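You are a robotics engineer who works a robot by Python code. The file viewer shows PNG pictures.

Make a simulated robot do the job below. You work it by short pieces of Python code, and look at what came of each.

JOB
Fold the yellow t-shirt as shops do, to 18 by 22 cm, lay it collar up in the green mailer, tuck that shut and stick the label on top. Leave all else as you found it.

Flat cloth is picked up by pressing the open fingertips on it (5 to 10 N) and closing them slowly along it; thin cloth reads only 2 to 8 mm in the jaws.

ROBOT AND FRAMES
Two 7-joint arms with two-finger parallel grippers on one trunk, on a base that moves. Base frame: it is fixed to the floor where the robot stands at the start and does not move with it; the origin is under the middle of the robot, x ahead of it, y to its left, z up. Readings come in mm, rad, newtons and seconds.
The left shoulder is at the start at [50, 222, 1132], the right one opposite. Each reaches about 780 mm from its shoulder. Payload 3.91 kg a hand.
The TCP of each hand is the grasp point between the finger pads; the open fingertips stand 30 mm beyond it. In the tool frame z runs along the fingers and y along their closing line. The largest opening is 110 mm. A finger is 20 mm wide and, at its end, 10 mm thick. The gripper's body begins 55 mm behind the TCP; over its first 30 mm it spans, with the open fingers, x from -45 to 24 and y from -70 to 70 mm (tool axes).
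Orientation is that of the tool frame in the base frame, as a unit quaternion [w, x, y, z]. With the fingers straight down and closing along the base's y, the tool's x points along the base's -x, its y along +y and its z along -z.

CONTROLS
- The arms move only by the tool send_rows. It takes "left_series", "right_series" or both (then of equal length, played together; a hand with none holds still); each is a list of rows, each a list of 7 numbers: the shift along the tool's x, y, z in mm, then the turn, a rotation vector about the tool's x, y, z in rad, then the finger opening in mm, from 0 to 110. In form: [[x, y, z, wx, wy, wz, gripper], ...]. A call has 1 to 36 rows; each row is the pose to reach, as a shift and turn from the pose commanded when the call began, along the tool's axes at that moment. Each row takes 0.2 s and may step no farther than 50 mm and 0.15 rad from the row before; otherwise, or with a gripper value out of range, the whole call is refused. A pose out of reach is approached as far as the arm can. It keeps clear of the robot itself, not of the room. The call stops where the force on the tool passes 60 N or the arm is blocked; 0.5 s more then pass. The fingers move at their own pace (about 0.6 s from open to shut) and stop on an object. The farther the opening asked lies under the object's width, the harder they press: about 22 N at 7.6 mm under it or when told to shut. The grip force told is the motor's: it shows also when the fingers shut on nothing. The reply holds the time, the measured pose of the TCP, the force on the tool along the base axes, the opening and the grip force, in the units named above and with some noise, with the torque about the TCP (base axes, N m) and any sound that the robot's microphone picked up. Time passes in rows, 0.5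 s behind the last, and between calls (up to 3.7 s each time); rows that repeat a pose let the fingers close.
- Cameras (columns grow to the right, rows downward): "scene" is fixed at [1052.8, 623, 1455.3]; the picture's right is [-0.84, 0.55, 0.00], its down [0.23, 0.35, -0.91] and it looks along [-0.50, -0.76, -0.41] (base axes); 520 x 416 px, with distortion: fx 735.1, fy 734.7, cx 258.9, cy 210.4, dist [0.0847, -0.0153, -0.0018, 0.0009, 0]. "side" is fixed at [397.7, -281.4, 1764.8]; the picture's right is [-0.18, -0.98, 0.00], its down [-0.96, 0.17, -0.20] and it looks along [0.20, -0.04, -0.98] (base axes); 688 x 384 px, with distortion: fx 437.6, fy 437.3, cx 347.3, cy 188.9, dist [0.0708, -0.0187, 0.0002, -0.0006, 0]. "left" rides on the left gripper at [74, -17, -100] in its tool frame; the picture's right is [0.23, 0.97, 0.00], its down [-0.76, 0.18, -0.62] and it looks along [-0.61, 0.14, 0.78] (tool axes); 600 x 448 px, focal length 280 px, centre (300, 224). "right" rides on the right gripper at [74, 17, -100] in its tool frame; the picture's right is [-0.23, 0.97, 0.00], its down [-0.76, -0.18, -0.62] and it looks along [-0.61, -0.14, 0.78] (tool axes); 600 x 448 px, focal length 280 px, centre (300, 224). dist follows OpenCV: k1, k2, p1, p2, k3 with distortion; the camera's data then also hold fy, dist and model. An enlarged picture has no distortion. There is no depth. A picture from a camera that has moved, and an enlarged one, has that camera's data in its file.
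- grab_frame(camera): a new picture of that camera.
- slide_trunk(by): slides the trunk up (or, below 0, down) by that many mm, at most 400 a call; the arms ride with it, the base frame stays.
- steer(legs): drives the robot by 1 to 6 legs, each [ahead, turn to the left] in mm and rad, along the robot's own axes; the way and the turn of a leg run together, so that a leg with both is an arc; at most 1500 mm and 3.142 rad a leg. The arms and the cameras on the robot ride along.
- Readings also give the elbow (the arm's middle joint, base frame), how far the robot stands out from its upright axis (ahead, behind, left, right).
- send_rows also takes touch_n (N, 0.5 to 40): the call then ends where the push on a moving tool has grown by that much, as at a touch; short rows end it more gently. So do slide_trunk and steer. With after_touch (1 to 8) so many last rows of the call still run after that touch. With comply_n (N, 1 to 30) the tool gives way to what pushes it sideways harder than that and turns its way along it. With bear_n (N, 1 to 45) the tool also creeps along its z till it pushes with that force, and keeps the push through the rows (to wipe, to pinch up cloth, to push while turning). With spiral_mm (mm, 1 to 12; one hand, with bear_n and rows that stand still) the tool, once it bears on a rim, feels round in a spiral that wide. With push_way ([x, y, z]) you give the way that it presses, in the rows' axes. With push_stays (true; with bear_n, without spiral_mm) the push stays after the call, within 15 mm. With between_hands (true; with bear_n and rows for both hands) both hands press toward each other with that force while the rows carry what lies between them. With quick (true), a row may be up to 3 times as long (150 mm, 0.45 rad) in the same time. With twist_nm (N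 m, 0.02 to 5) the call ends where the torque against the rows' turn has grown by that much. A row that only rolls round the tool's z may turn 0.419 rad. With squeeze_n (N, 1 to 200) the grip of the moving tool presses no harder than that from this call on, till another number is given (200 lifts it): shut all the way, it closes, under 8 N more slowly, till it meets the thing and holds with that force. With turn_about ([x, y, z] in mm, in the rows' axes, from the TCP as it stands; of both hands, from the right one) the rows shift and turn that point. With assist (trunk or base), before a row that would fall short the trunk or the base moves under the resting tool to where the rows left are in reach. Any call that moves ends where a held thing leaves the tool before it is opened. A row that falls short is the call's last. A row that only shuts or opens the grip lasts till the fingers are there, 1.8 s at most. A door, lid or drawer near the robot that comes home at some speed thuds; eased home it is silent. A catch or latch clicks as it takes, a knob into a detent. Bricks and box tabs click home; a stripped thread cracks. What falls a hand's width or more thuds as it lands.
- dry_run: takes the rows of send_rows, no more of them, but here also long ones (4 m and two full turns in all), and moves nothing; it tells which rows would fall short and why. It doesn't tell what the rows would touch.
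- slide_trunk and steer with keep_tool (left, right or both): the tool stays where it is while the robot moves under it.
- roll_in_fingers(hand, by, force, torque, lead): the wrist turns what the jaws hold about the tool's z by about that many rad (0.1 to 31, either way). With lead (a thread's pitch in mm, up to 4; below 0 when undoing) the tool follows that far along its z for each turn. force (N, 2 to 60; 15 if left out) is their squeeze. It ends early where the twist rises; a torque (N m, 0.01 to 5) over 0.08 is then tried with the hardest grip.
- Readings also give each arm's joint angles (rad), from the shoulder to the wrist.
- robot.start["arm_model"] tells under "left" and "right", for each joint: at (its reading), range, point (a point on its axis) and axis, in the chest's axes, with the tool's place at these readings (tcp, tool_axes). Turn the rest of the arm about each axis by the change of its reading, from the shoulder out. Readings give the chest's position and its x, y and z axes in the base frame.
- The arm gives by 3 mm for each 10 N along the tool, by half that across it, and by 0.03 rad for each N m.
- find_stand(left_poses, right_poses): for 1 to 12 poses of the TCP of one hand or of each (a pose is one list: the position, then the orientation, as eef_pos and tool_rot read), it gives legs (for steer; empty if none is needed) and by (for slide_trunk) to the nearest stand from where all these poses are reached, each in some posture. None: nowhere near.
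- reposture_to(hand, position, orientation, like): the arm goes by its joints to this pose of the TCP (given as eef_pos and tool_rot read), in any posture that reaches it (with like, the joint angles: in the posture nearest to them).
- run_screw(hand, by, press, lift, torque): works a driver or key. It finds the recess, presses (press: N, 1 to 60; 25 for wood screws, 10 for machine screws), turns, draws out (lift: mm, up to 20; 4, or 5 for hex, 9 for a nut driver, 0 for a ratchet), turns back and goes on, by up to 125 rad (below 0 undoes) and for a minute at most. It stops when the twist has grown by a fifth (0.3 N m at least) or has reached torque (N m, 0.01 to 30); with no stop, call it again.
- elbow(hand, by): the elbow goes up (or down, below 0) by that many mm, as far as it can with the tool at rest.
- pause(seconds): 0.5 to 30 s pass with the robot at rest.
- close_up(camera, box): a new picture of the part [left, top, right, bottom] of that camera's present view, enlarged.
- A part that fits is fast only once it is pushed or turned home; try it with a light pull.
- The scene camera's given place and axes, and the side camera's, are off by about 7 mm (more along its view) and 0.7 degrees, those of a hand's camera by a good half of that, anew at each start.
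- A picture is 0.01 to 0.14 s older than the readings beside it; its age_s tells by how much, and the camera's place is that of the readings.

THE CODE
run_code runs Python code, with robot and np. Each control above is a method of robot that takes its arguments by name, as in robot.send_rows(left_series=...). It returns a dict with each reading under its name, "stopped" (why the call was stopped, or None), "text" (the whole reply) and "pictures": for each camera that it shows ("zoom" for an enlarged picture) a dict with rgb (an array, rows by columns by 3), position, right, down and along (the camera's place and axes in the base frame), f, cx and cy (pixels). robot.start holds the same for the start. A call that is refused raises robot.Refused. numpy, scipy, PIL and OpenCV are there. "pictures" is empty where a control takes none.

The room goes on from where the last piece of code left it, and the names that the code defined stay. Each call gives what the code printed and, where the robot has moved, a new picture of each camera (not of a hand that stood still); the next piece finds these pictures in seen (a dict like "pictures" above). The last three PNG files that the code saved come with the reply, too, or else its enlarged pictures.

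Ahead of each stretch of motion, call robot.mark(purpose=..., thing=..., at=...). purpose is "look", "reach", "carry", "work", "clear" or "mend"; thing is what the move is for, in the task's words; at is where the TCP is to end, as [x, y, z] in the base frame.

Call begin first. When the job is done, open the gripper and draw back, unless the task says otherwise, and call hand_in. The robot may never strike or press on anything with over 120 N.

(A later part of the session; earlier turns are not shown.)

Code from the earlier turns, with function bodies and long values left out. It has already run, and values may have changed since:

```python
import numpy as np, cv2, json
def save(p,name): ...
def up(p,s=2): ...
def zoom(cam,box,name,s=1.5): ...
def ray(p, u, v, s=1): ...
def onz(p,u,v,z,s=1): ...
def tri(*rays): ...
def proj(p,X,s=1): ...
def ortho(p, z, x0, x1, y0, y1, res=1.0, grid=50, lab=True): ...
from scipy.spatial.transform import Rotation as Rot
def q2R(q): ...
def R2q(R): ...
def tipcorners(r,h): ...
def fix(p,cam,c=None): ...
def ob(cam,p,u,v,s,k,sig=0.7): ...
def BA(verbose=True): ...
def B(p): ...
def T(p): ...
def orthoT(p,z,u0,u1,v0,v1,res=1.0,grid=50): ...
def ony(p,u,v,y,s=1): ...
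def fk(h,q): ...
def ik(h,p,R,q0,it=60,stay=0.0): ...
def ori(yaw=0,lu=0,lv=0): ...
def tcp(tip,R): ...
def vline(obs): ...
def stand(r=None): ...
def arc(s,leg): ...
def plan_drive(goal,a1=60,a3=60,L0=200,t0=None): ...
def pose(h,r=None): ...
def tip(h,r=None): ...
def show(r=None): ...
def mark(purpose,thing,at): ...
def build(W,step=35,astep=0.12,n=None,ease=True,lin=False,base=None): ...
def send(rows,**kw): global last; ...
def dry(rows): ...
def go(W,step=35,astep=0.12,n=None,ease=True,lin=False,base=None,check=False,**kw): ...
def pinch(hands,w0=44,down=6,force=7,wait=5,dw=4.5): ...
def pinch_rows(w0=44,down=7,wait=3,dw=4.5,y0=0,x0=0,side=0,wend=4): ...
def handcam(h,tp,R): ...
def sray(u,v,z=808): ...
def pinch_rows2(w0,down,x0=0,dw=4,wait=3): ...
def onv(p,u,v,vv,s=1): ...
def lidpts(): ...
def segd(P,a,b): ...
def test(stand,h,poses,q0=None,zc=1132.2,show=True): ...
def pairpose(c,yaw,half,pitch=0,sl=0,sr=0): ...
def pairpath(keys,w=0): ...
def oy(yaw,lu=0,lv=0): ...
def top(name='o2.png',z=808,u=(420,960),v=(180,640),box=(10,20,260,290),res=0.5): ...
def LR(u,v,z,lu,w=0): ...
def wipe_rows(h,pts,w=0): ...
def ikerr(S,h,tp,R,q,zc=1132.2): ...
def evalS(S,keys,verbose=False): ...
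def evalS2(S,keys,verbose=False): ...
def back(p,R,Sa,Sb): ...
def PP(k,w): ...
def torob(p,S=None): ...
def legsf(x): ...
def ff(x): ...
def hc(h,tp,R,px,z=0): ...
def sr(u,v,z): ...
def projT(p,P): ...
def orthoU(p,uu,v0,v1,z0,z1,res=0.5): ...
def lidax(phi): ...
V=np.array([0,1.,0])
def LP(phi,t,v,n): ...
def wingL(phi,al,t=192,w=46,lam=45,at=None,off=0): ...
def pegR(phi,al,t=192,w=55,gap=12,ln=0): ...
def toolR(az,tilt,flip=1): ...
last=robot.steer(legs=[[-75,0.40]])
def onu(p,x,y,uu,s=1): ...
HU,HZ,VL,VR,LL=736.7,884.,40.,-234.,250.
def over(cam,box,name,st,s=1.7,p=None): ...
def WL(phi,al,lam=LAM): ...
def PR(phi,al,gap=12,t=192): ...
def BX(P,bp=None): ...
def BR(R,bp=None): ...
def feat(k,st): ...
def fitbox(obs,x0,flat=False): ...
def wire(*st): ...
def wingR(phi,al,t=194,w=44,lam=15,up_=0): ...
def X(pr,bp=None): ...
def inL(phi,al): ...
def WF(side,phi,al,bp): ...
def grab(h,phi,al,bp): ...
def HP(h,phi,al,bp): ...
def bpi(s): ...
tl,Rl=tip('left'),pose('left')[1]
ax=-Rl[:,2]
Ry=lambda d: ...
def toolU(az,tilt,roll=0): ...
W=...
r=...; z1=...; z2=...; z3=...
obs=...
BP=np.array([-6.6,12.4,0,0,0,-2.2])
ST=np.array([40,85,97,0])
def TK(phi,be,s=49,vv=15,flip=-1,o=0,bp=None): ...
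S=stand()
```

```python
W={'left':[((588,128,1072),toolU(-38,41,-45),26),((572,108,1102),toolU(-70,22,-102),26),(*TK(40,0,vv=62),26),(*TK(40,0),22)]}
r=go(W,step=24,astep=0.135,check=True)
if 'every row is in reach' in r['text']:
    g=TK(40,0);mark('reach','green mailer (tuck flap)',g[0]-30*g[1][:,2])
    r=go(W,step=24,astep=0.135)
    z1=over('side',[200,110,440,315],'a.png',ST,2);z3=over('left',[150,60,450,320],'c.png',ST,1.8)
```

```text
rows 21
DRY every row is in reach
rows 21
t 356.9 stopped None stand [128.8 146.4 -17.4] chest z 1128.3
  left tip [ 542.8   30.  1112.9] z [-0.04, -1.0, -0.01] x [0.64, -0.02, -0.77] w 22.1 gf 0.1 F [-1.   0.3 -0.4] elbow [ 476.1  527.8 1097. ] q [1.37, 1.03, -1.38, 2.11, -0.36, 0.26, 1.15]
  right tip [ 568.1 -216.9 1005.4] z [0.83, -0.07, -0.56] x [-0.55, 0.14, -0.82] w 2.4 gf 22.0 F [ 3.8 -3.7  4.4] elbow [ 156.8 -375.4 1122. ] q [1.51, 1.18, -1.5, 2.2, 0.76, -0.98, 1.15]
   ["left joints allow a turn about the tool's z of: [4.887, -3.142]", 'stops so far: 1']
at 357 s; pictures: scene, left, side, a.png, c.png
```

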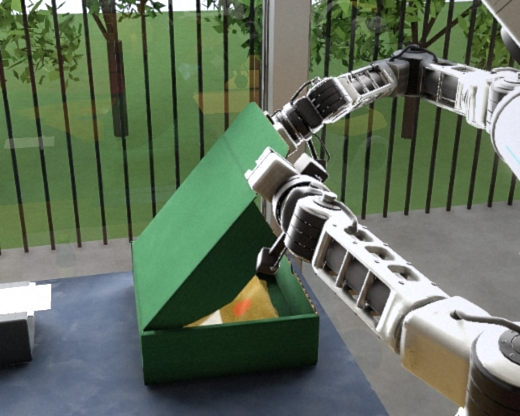

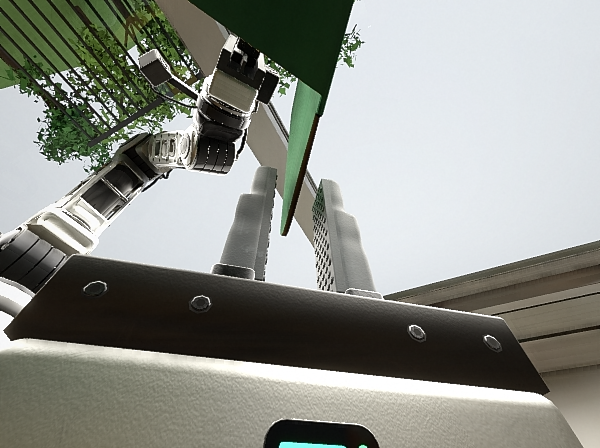

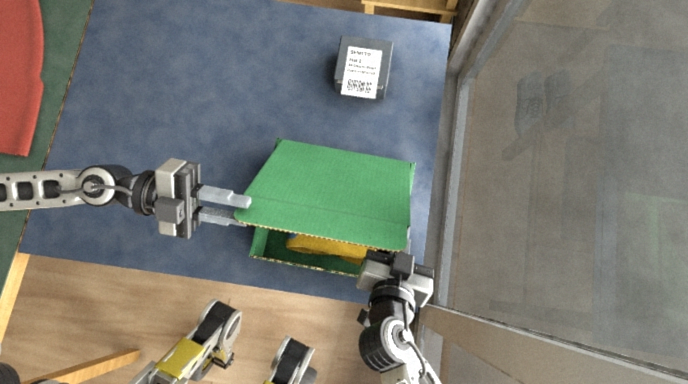

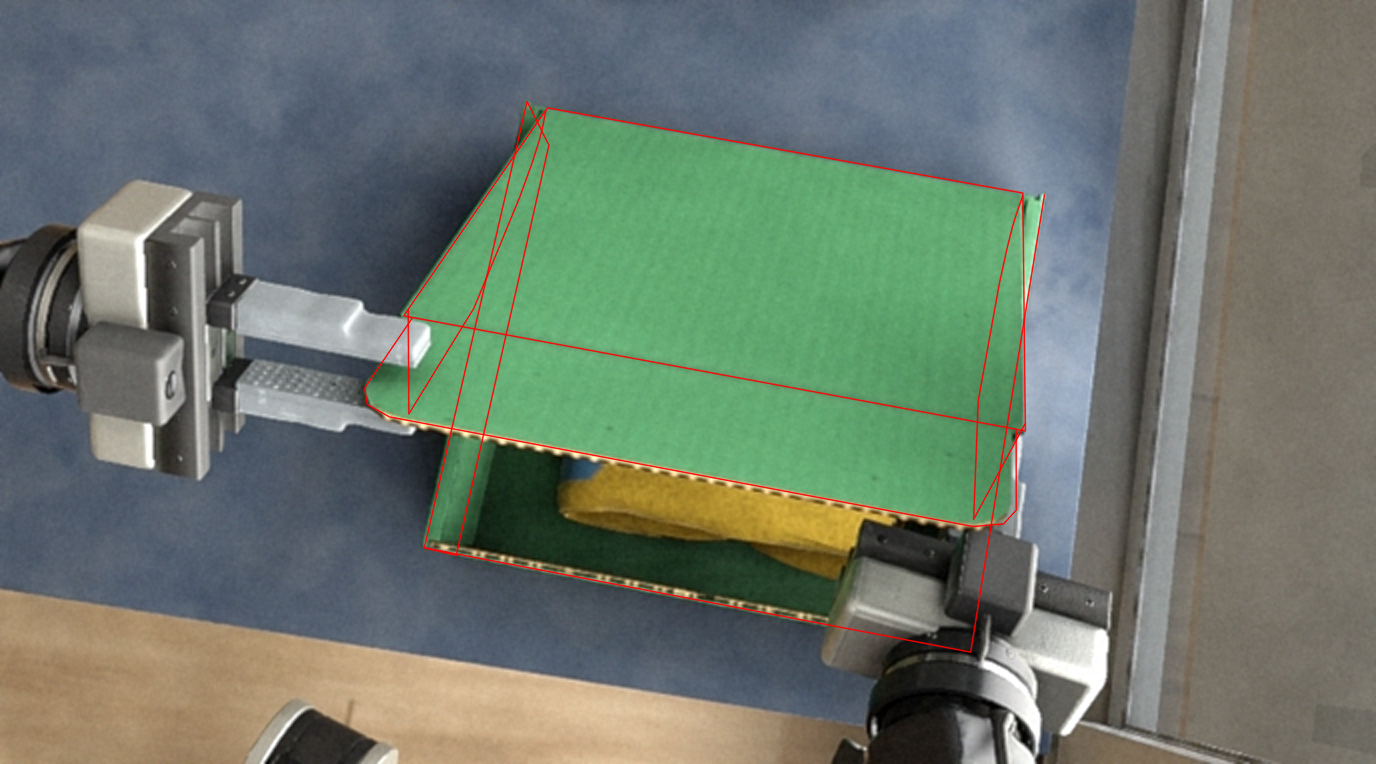

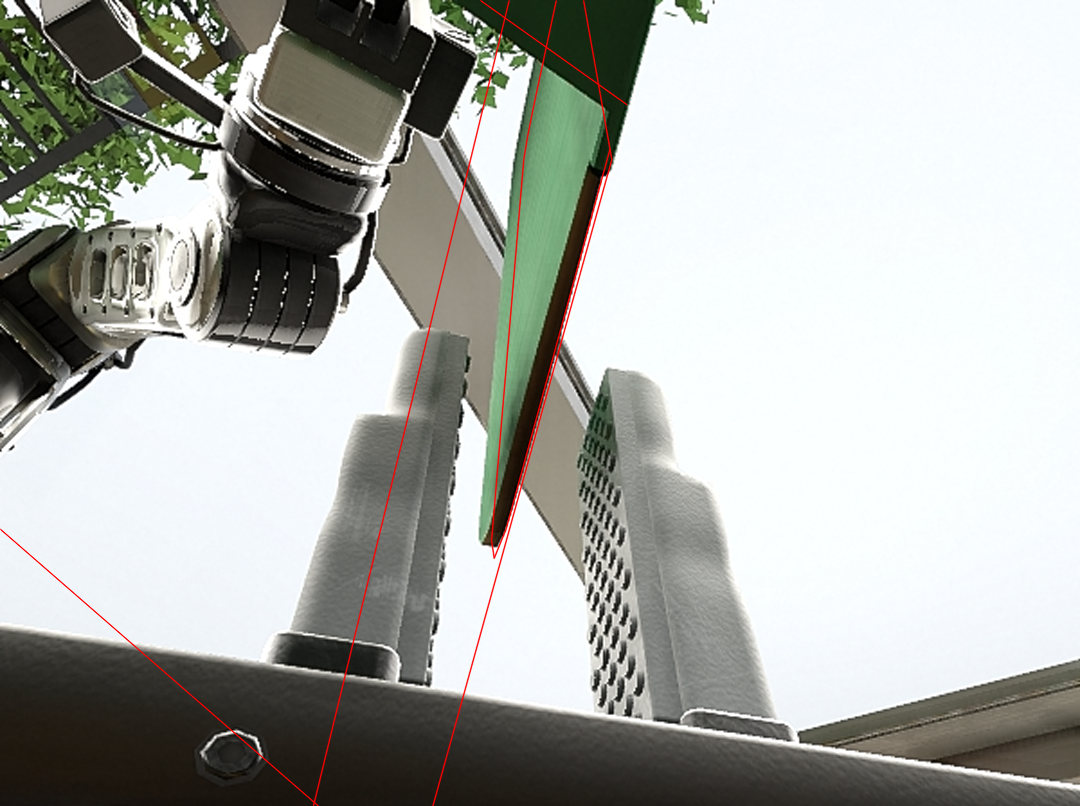

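```python
p,R=pose('left')
def ontool(pic,px,py,s,xx,h='left'):
    p,R=pose(h);o,d=ray(pic,px,py,s);o=R.T@(T(o)-p);d=R.T@T(d);return (o+d*(xx-o[0])/d[0]).round(1)
for px in [(418,328),(466,337),(402,345),(390,413),(359,414),(345,460),(292,630),(430,680),(610,369),(655,377),(677,465),(712,485),(765,708)]: print(px,ontool(z3,*px,1.8,10))
zz=zoom('side',[195,180,265,235],'a.png',1.8)
```

```text
(418, 328) [ 10.  -19.9  28.8]
(466, 337) [ 10.  -12.2  29.2]
(402, 345) [ 10.  -21.7  22.3]
(390, 413) [ 10.  -20.9   3.2]
(359, 414) [ 10.  -24.8   1.5]
(345, 460) [ 10.  -24.8  -9.2]
(292, 630) [ 10.  -24.9 -38.1]
(430, 680) [ 10.  -10.8 -41.7]
(610, 369) [10.  12.  28.7]
(655, 377) [10.  19.8 29.2]
(677, 465) [10.  20.4  4.3]
(712, 485) [10.  25.2  1. ]
(765, 708) [ 10.   24.8 -38.5]
at 357 s; pictures: a.png
```

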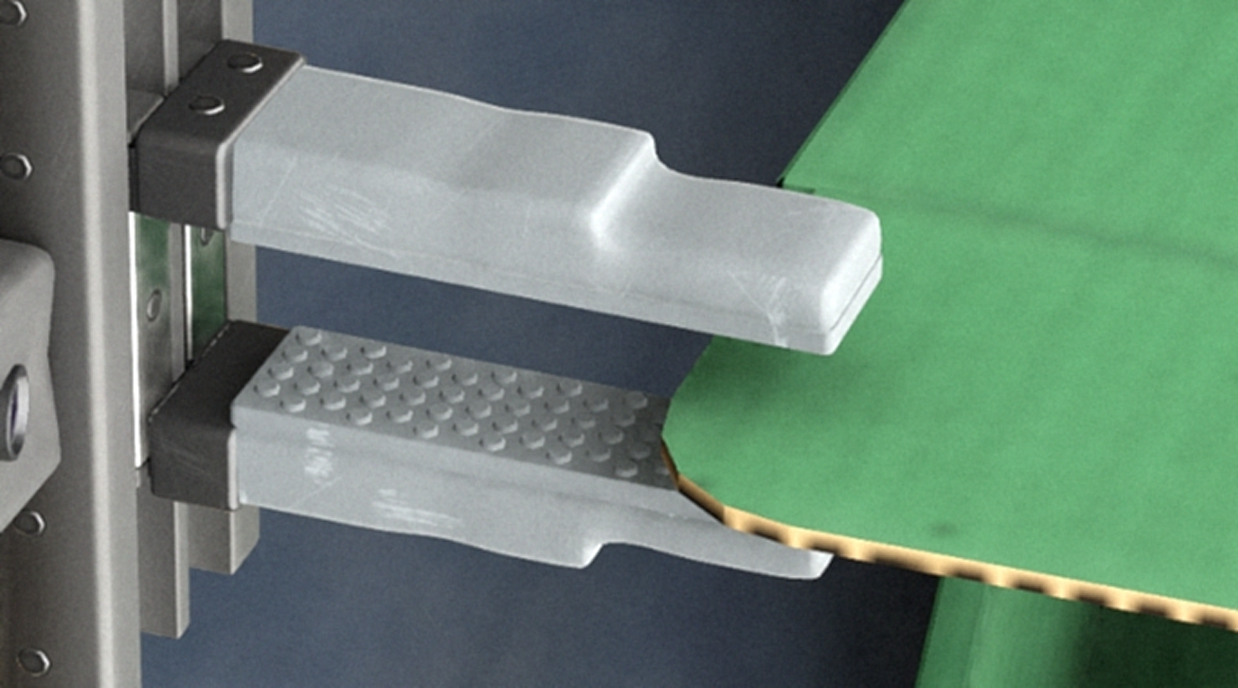

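```python
g=TK(40,0.5,vv=20)
mark('reach','green mailer (tuck flap)',g[0]-30*g[1][:,2])
r=go({'left':[(*g,12),(*g,0)]},n=3,ease=False)
tr,Rr=tip('right'),pose('right')[1];ax=-Rr[:,2]
W={'right':[(tr+ax*3,Rr,14),(tr+ax*22+[0,-3,0],Rr,20),(tr+ax*44+[0,-8,0],Rr,22),((518,-250,1060),ori(0,-42,0),10)]}
r=go(W,step=16,check=True)
if 'every row is in reach' in r['text']:
    mark('clear','green mailer (right wing)',(498,-250,1082))
    r=go(W,step=16)
    z1=over('side',[225,110,465,315],'a.png',ST,2)
```

```text
rows 3
t 358.0 stopped None stand [128.8 146.4 -17.4] chest z 1128.3
  left tip [ 541.9   34.7 1112.7] z [-0.04, -1.0, 0.0] x [0.65, -0.02, -0.76] w 1.9 gf 22.0 F [-2.3 -1.3  0.7] elbow [ 472.6  531.8 1094. ] q [1.34, 1.04, -1.36, 2.13, -0.35, 0.25, 1.14]
  right tip [ 568.1 -216.9 1005.4] z [0.83, -0.07, -0.56] x [-0.55, 0.14, -0.82] w 2.4 gf 22.2 F [ 4.6 -3.1  5. ] elbow [ 156.8 -375.4 1122. ] q [1.51, 1.18, -1.5, 2.2, 0.76, -0.98, 1.15]
   ["left joints allow a turn about the tool's z of: [4.887, -3.316]", 'stops so far: 1']
rows 8
DRY every row is in reach
rows 8
t 360.2 stopped None stand [128.8 146.4 -17.4] chest z 1128.3
  left tip [ 541.3   34.4 1113.1] z [-0.04, -1.0, 0.0] x [0.65, -0.03, -0.76] w 1.9 gf 22.1 F [-3.7 -2.5  3.7] elbow [ 472.6  531.8 1094. ] q [1.34, 1.04, -1.36, 2.13, -0.35, 0.25, 1.13]
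  right tip [ 518.1 -249.9 1058.3] z [0.66, 0.0, -0.75] x [-0.75, 0.0, -0.66] w 9.4 gf 0.0 F [ 2.6 -2.2 -0.9] elbow [ 127.1 -378.3 1147. ] q [1.71, 1.28, -1.38, 2.1, 1.4, -1.21, 0.57]
   ["right joints allow a turn about the tool's z of: [2.443, -3.491]", 'stops so far: 1']
at 360 s; pictures: scene, right, left, side, a.png
```

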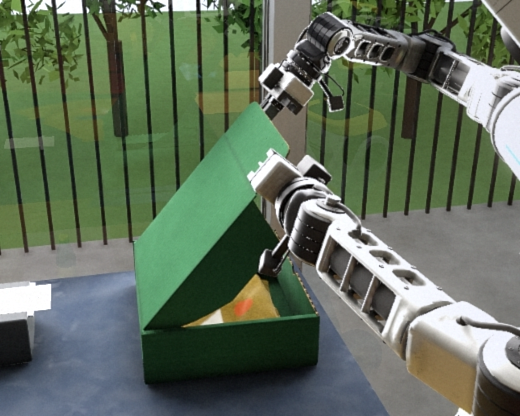

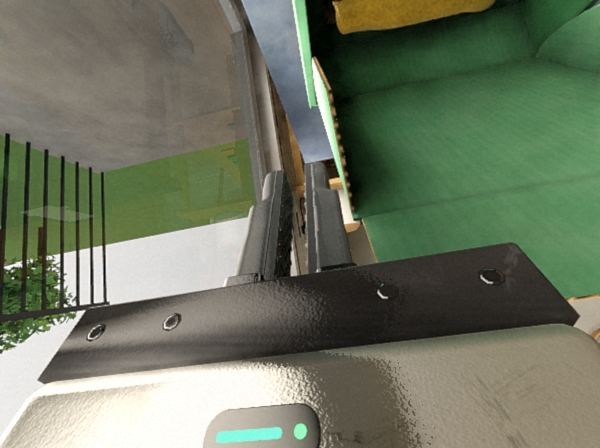

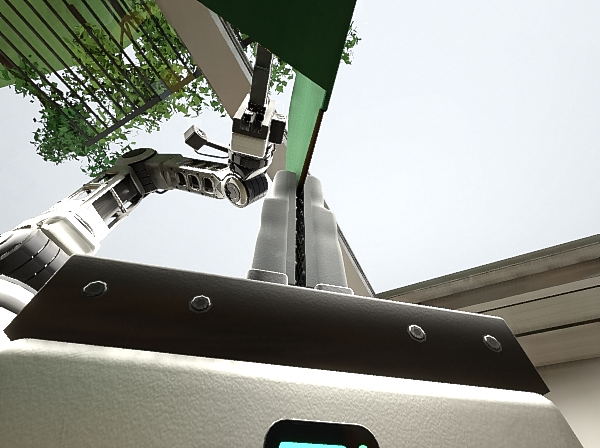

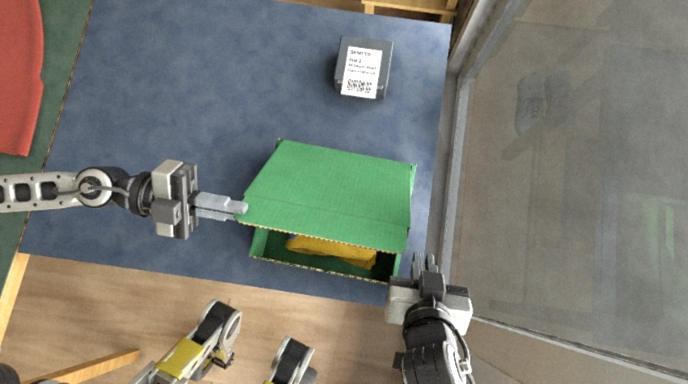

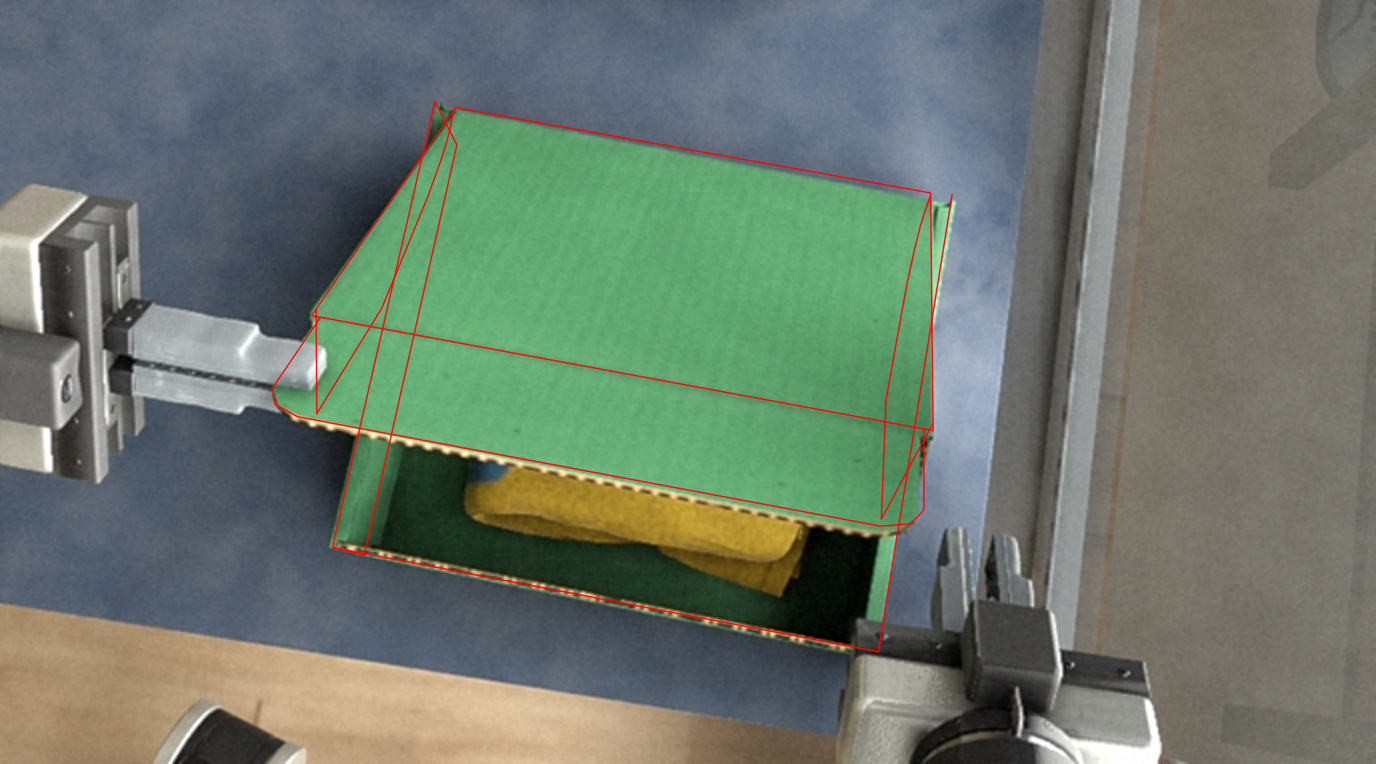

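```python
BP=np.array([-8.3,11.3,0,0,0,-2.7])
print(TK(40,0,vv=20)[0].round(1),tip('left').round(1))
keys=[(42,20),(45,42),(50,65),(56,86),(62,97),(67,102)]
tr,Rr=tip('right'),pose('right')[1]
rw=[(tr,Rr,5),(tr+[0,0,3],Rr,0),(tr+[0,2,10],ori(0,-40,0),0),((521,-228,1076),ori(0,-34,0),0),((525,-178,1060),ori(0,-26,0),0),((526,-135,1022),ori(0,-20,0),0)]
W={'left':[(*TK(p,b,vv=20),0) for p,b in keys],'right':rw}
r=go(W,step=22,astep=0.125,check=True)
if 'every row is in reach' in r['text']:
    g=TK(67,102,vv=20);mark('work','green mailer (bend the tuck flap in)',g[0]-30*g[1][:,2])
    r=go(W,step=22,astep=0.125)
    ST=np.array([67,88,88,102])
    z1=over('side',[225,130,445,315],'a.png',ST,2);z3=over('left',[150,0,450,260],'c.png',ST,1.8);z4=over('right',[100,0,500,260],'b.png',ST,1.8)
```

```text
[ 541.8   34.3 1113. ] [ 541.3   34.4 1113.1]
rows 22
DRY every row is in reach
rows 22
t 365.7 stopped None stand [128.8 146.4 -17.4] chest z 1128.0
  left tip [494.3  36.8 933.6] z [-0.04, -1.0, 0.0] x [0.21, -0.01, 0.98] w 2.2 gf 21.8 F [-1.4 -2.   2.7] elbow [365.9 509.9 913. ] q [0.24, 0.76, -0.68, 2.05, -1.05, 0.51, -1.12]
  right tip [ 526.9 -134.6 1022.3] z [0.35, -0.0, -0.94] x [-0.94, 0.0, -0.35] w 0.0 gf 16.9 F [ 2.9 -1.7 -0.8] elbow [ 254.1 -338.7 1173. ] q [1.77, 0.82, -1.46, 1.96, 1.53, -1.52, 0.86]
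   ["left joints allow a turn about the tool's z of: [2.094, -5.934]", "right joints allow a turn about the tool's z of: [2.094, -3.84]", 'stops so far: 1']
at 366 s; pictures: scene, right, left, side, a.png, c.png, b.png
```

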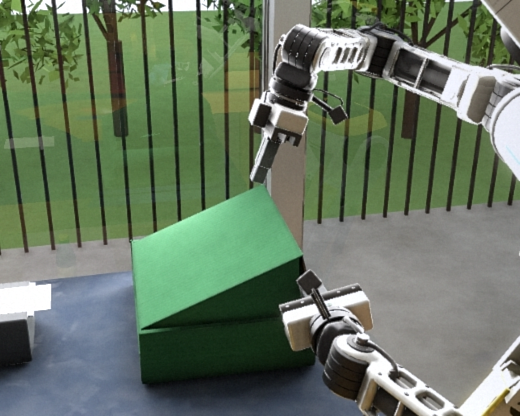

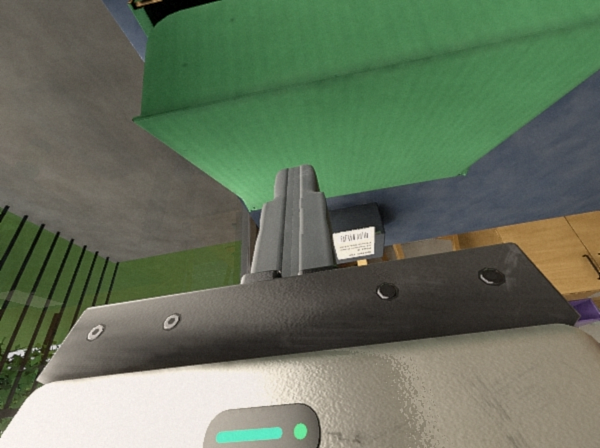

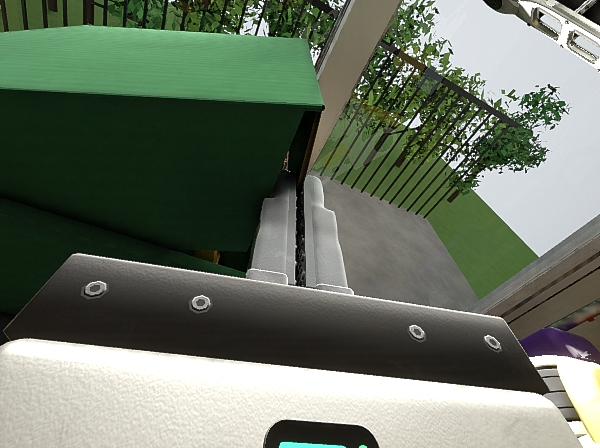

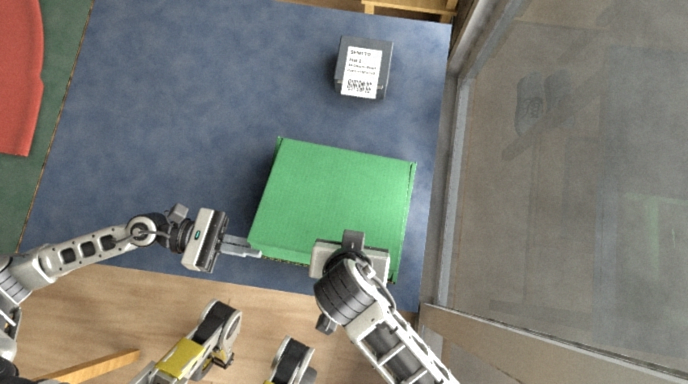

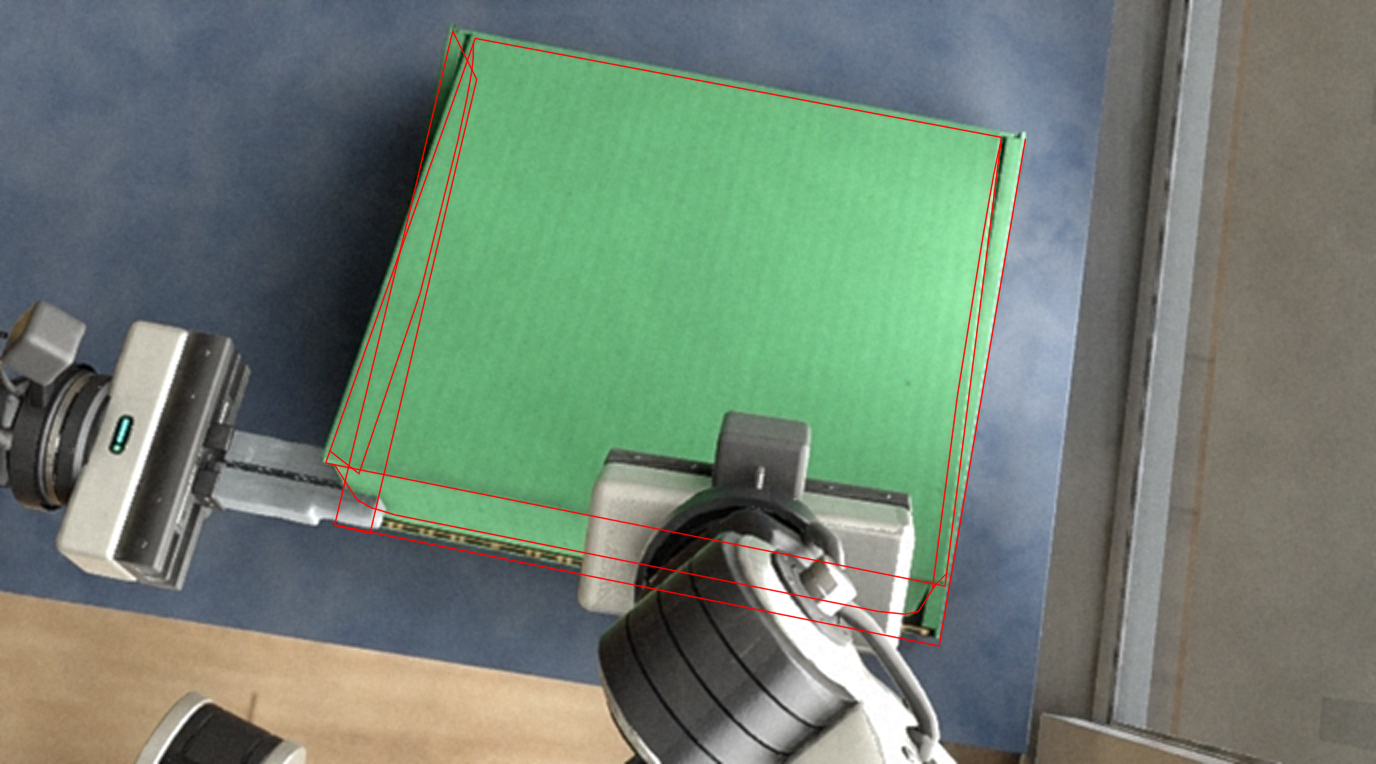

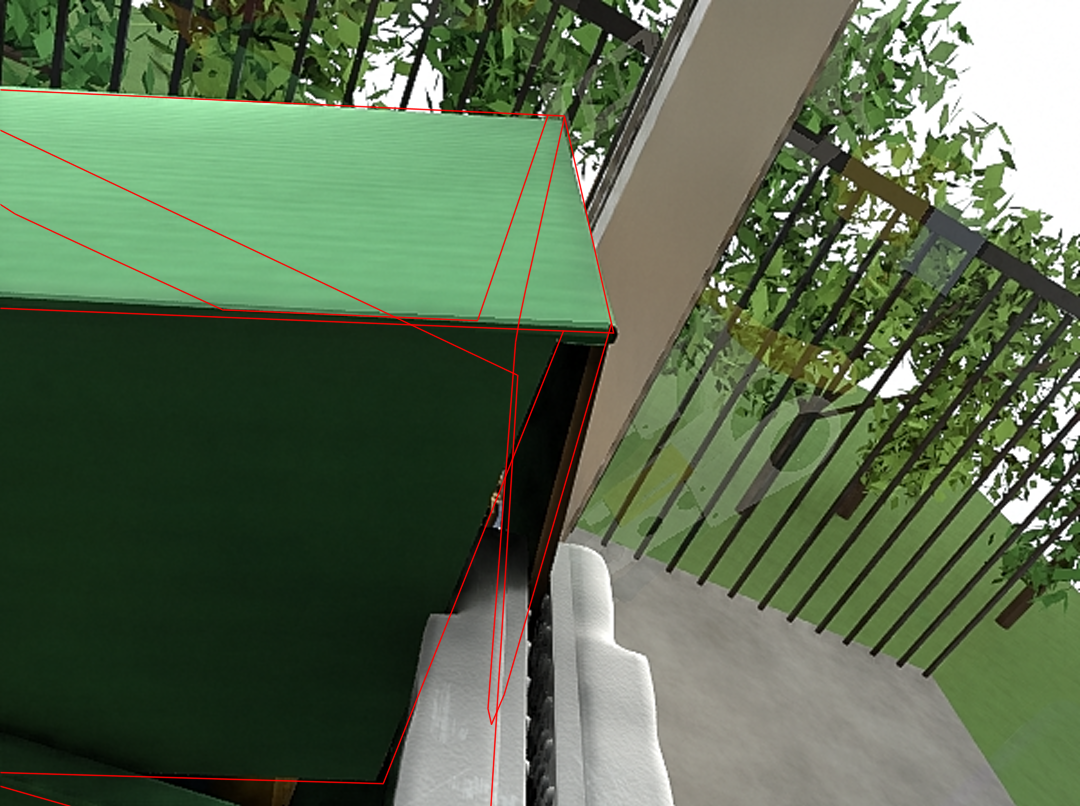

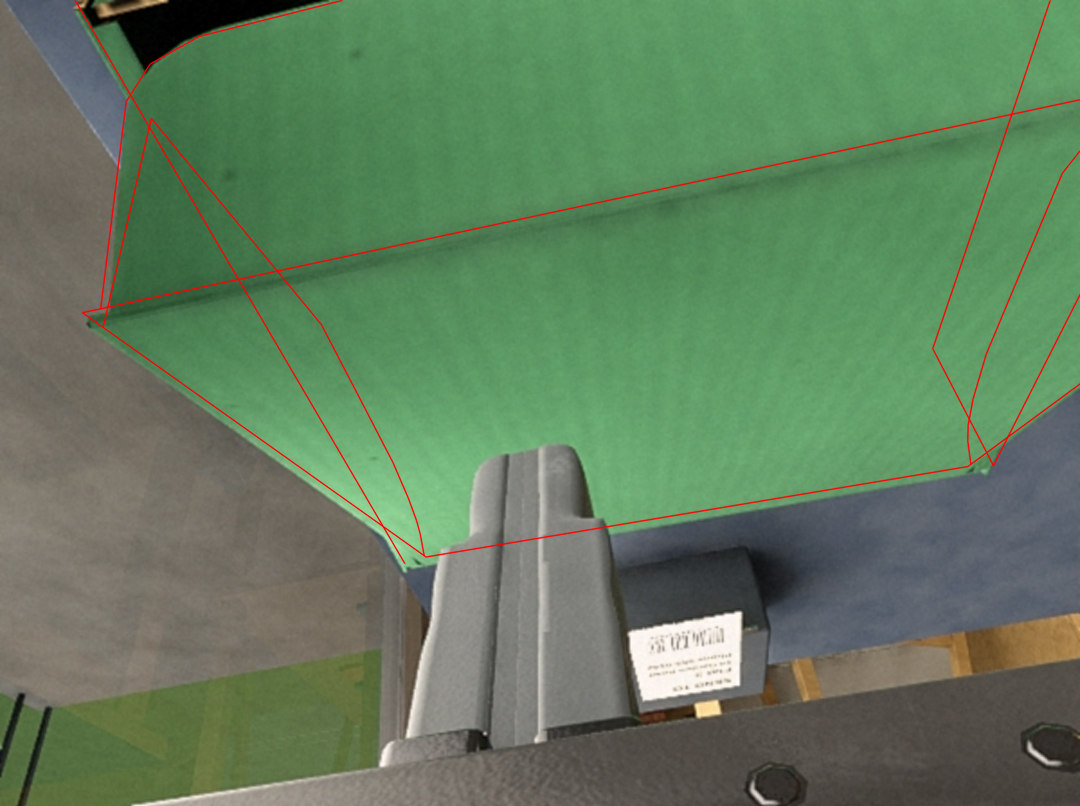

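```python
za=fix(robot.close_up(camera='side',box=[245,235,315,275])['pictures']['zoom'],'side');save(up(za,1.8),'a.png')
zb=fix(robot.close_up(camera='side',box=[360,255,420,295])['pictures']['zoom'],'side');save(up(zb,1.8),'b.png')
zoom('left',[240,80,360,260],'c.png',1.8)
```

```text
at 366 s; pictures: a.png, b.png, c.png
```

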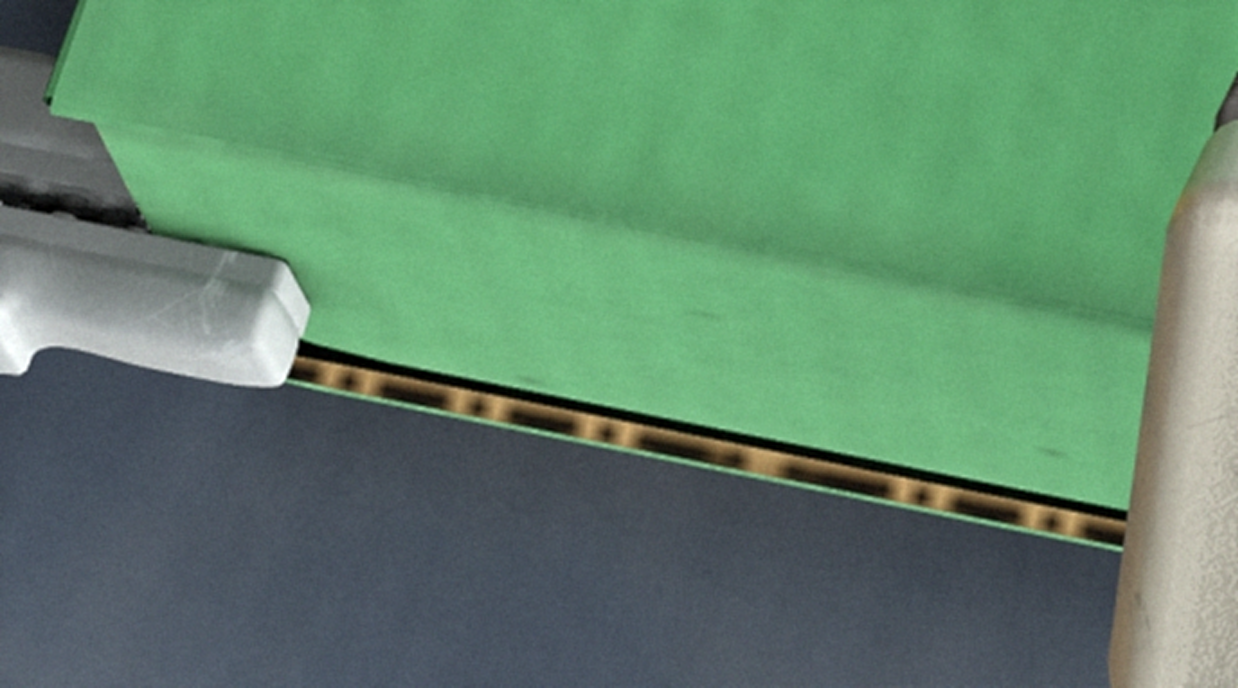

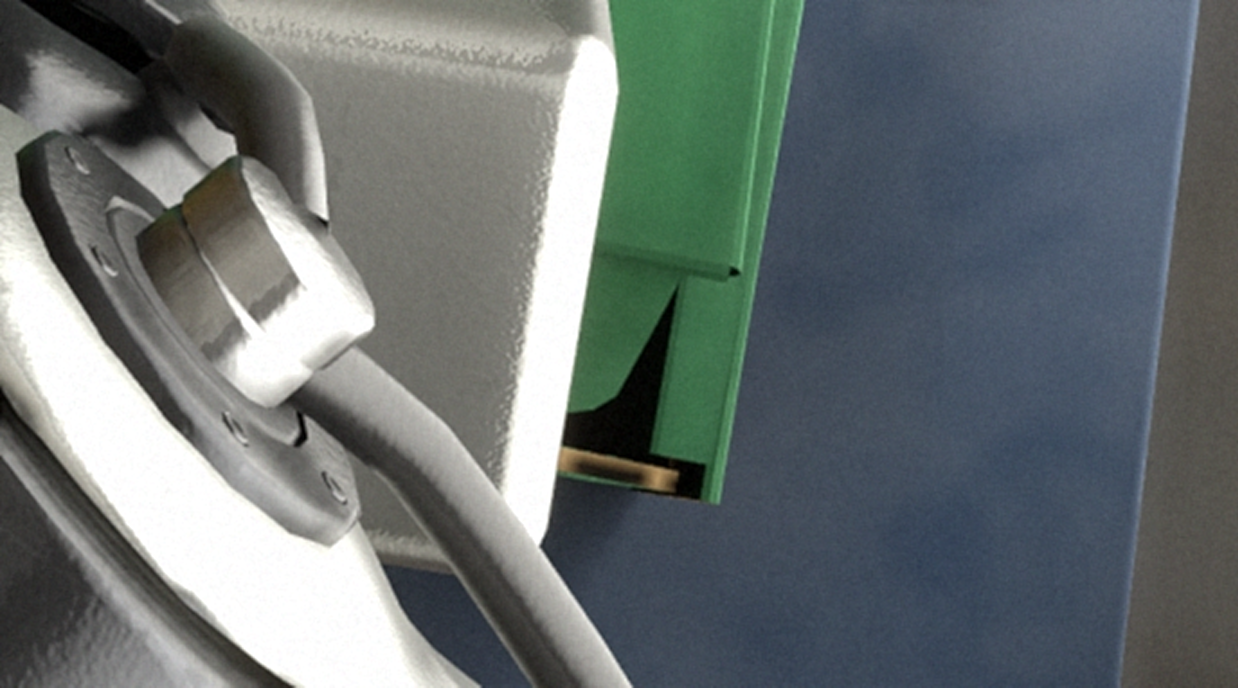

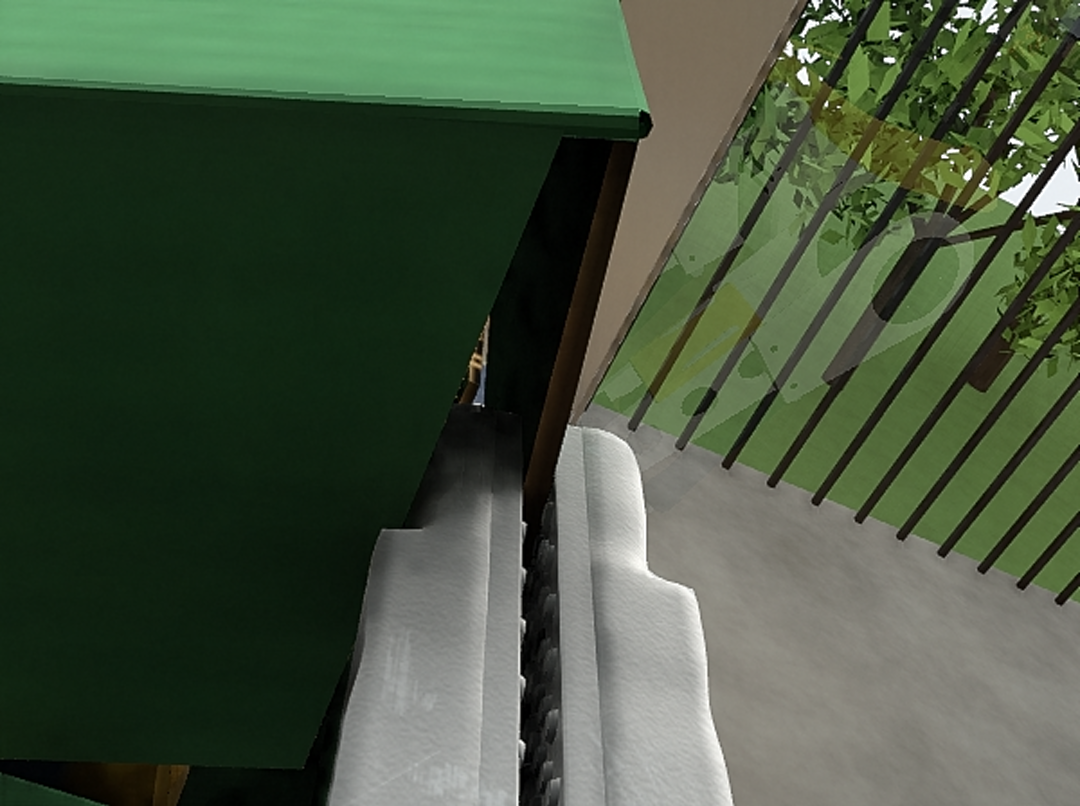

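```python
W={'left':[(*TK(68.5,105,vv=20),0),(*TK(71,106,vv=20),0)],'right':[((524,-130,1008),ori(0,-19,0),0),((521,-124,992),ori(0,-18,0),0)]}
g=TK(75,104,vv=20);mark('work','green mailer (guide the tuck flap behind the front wall)',g[0]-30*g[1][:,2])
r=go(W,n=4)
za=fix(robot.close_up(camera='side',box=[245,235,315,275])['pictures']['zoom'],'side');save(up(za,1.8),'a.png')
zb=fix(robot.close_up(camera='side',box=[360,255,420,295])['pictures']['zoom'],'side');save(up(zb,1.8),'b.png')
zoom('right',[60,0,400,120],'c.png',1.8)
```

```text
rows 4
t 366.9 stopped None stand [128.8 146.4 -17.4] chest z 1129.2
  left tip [495.1  36.6 917.1] z [-0.05, -1.0, 0.0] x [0.05, -0.0, 1.0] w 2.2 gf 21.8 F [-1.5 -1.2  1.7] elbow [354.  501.6 902. ] q [0.19, 0.7, -0.64, 2.0, -1.06, 0.57, -1.32]
  right tip [ 519.9 -123.6  991.8] z [0.31, 0.0, -0.95] x [-0.95, -0.0, -0.31] w 0.0 gf 16.9 F [ 2.3 -0.8  0.7] elbow [ 259.8 -336.8 1166. ] q [1.74, 0.8, -1.52, 2.0, 1.5, -1.48, 0.9]
   ["left joints allow a turn about the tool's z of: [1.745, -6.109]", "right joints allow a turn about the tool's z of: [2.094, -3.84]", 'stops so far: 1']
at 367 s; pictures: scene, right, left, side, a.png, b.png, c.png
```

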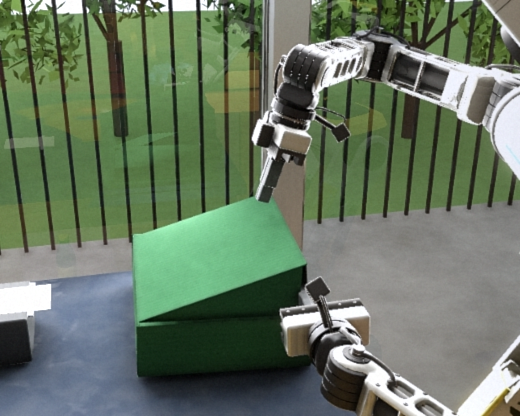

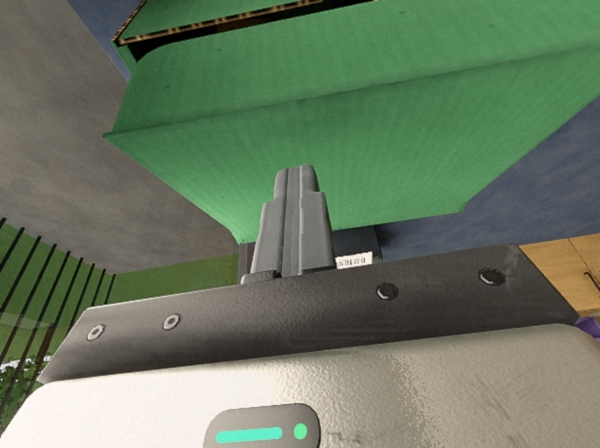

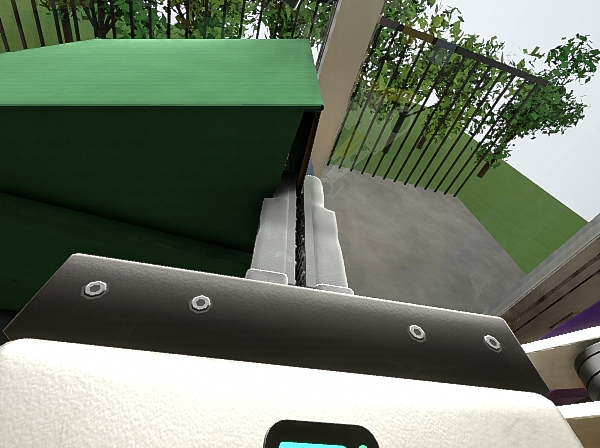

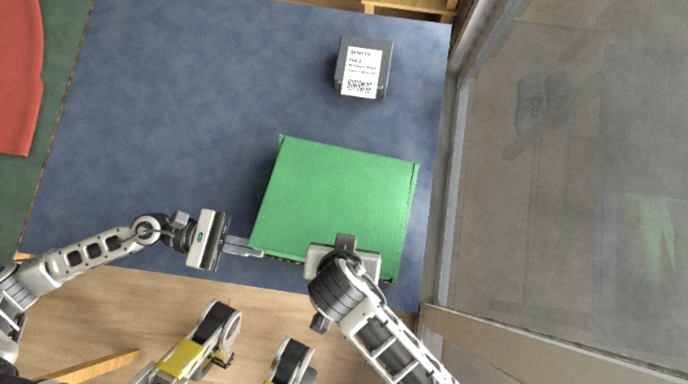

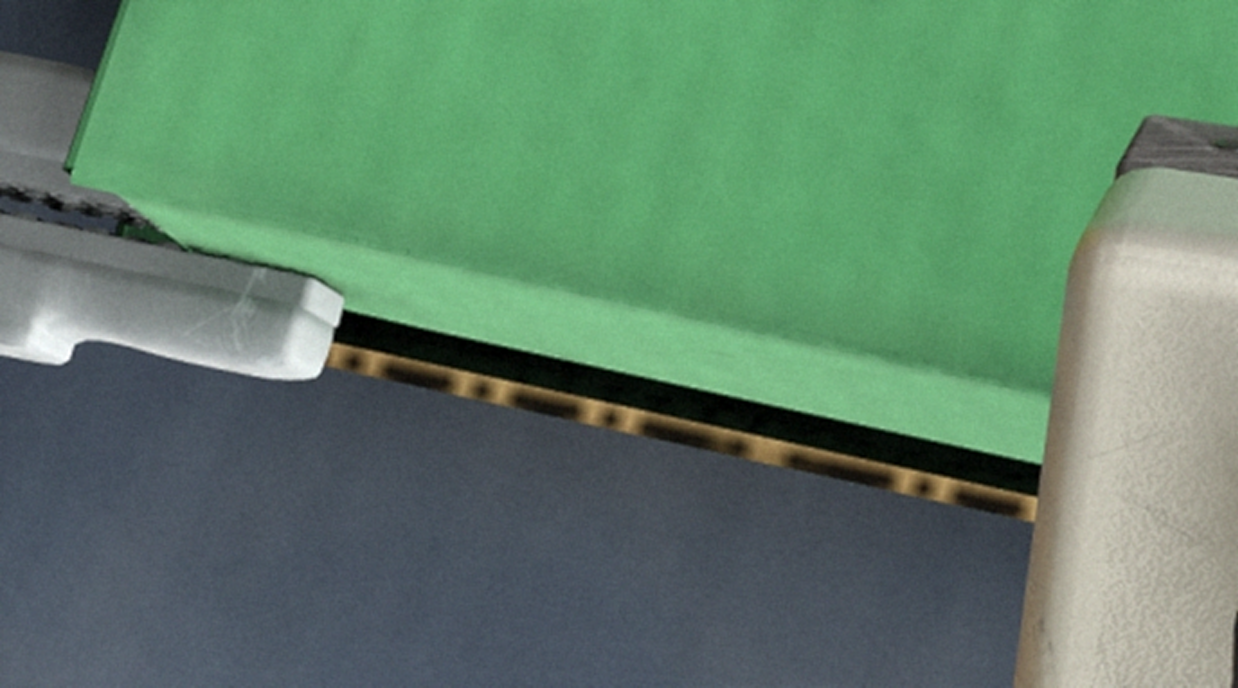

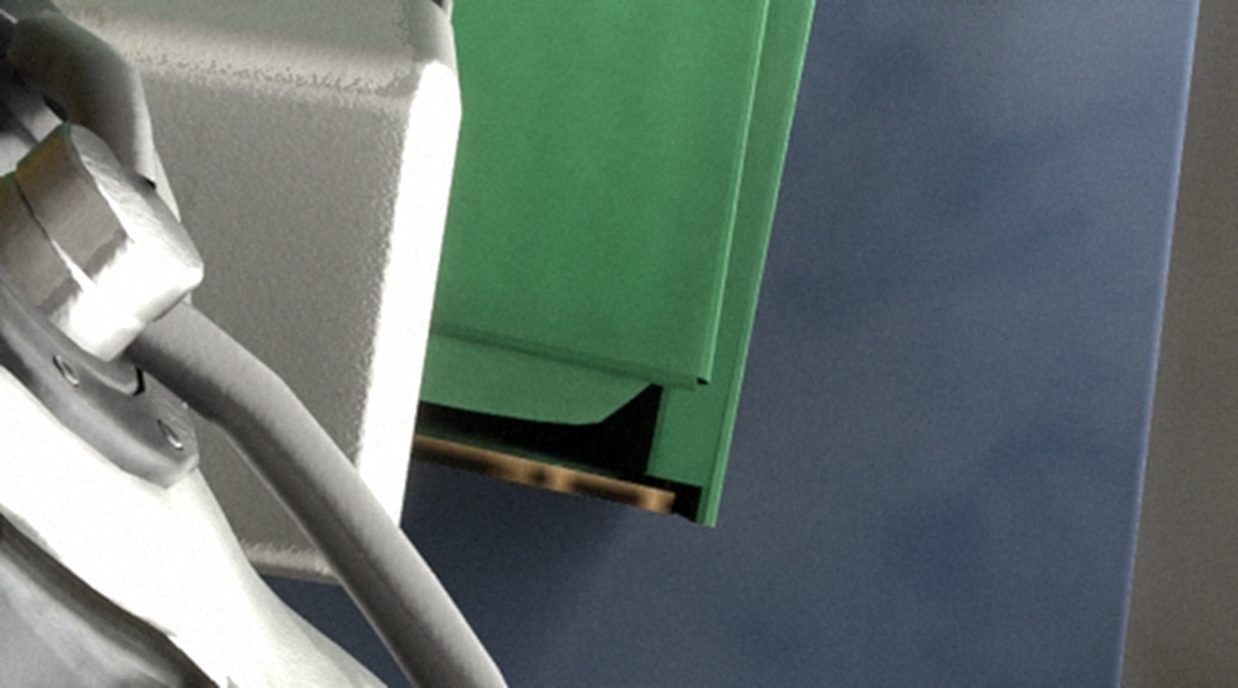

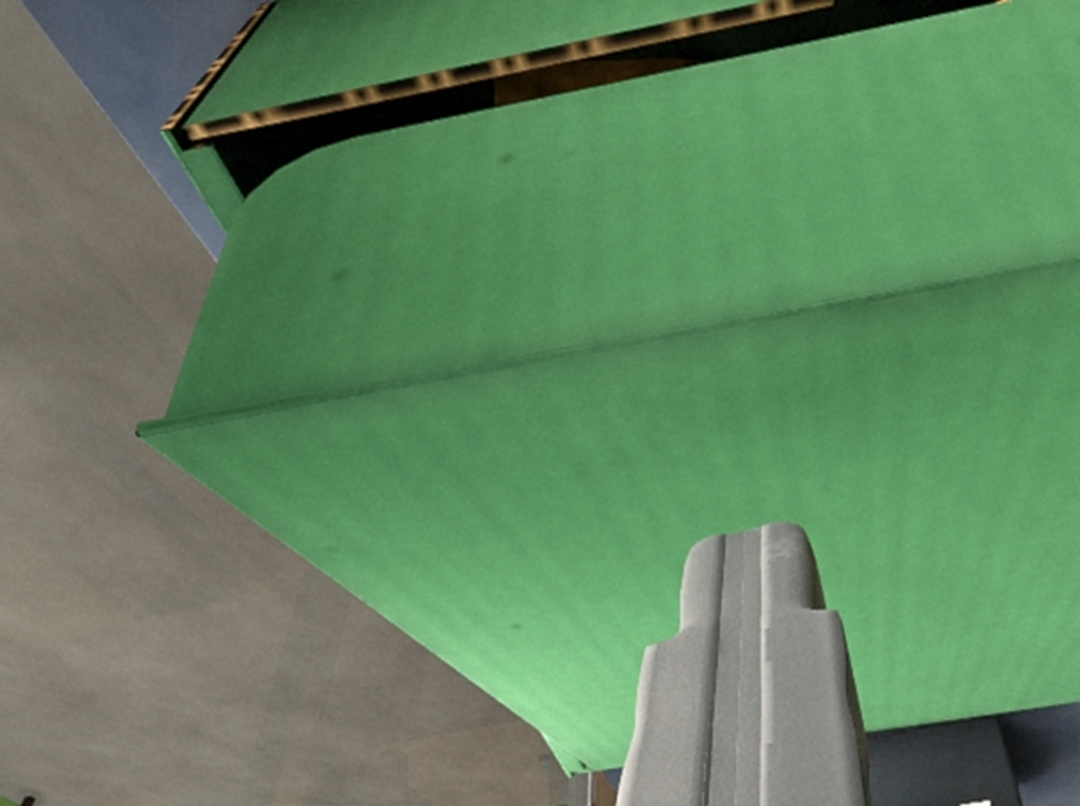

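```python
W={'left':[(*TK(73.4,106,vv=20),0),(*TK(75.5,103,vv=20),0)],'right':[((532,-108,965),ori(0,-14,0),0),((540,-98,942),ori(0,-12,0),0)]}
print(W['left'][-1][0].round(1))
r=go(W,n=5)
ST=np.array([75.5,88,88,101])
za=fix(robot.close_up(camera='side',box=[245,235,315,275])['pictures']['zoom'],'side');save(up(za,1.8),'a.png')
over('scene',[120,180,350,390],'b.png',ST,2)
zoom('right',[0,0,600,200],'c.png',1.8)
```

```text
[490.7  36.7 897.6]
rows 5
t 368.4 stopped None stand [128.8 146.4 -17.4] chest z 1129.2
  left tip [491.5  36.5 897.9] z [-0.04, -1.0, -0.0] x [0.02, -0.0, 1.0] w 2.2 gf 22.1 F [-0.8 -1.3  2.3] elbow [341.7 497.3 894. ] q [0.13, 0.67, -0.62, 1.97, -1.06, 0.58, -1.42]
  right tip [540.1 -98.7 942.1] z [0.21, -0.0, -0.98] x [-0.98, 0.01, -0.21] w 0.0 gf 17.9 F [ 2.4 -1.3  1.3] elbow [ 299.7 -311.4 1148. ] q [1.65, 0.65, -1.57, 1.85, 1.48, -1.47, 0.91]
   ["left joints allow a turn about the tool's z of: [1.745, -6.283]", "right joints allow a turn about the tool's z of: [2.094, -3.84]", 'stops so far: 1']
at 369 s; pictures: scene, right, left, side, a.png, b.png, c.png
```

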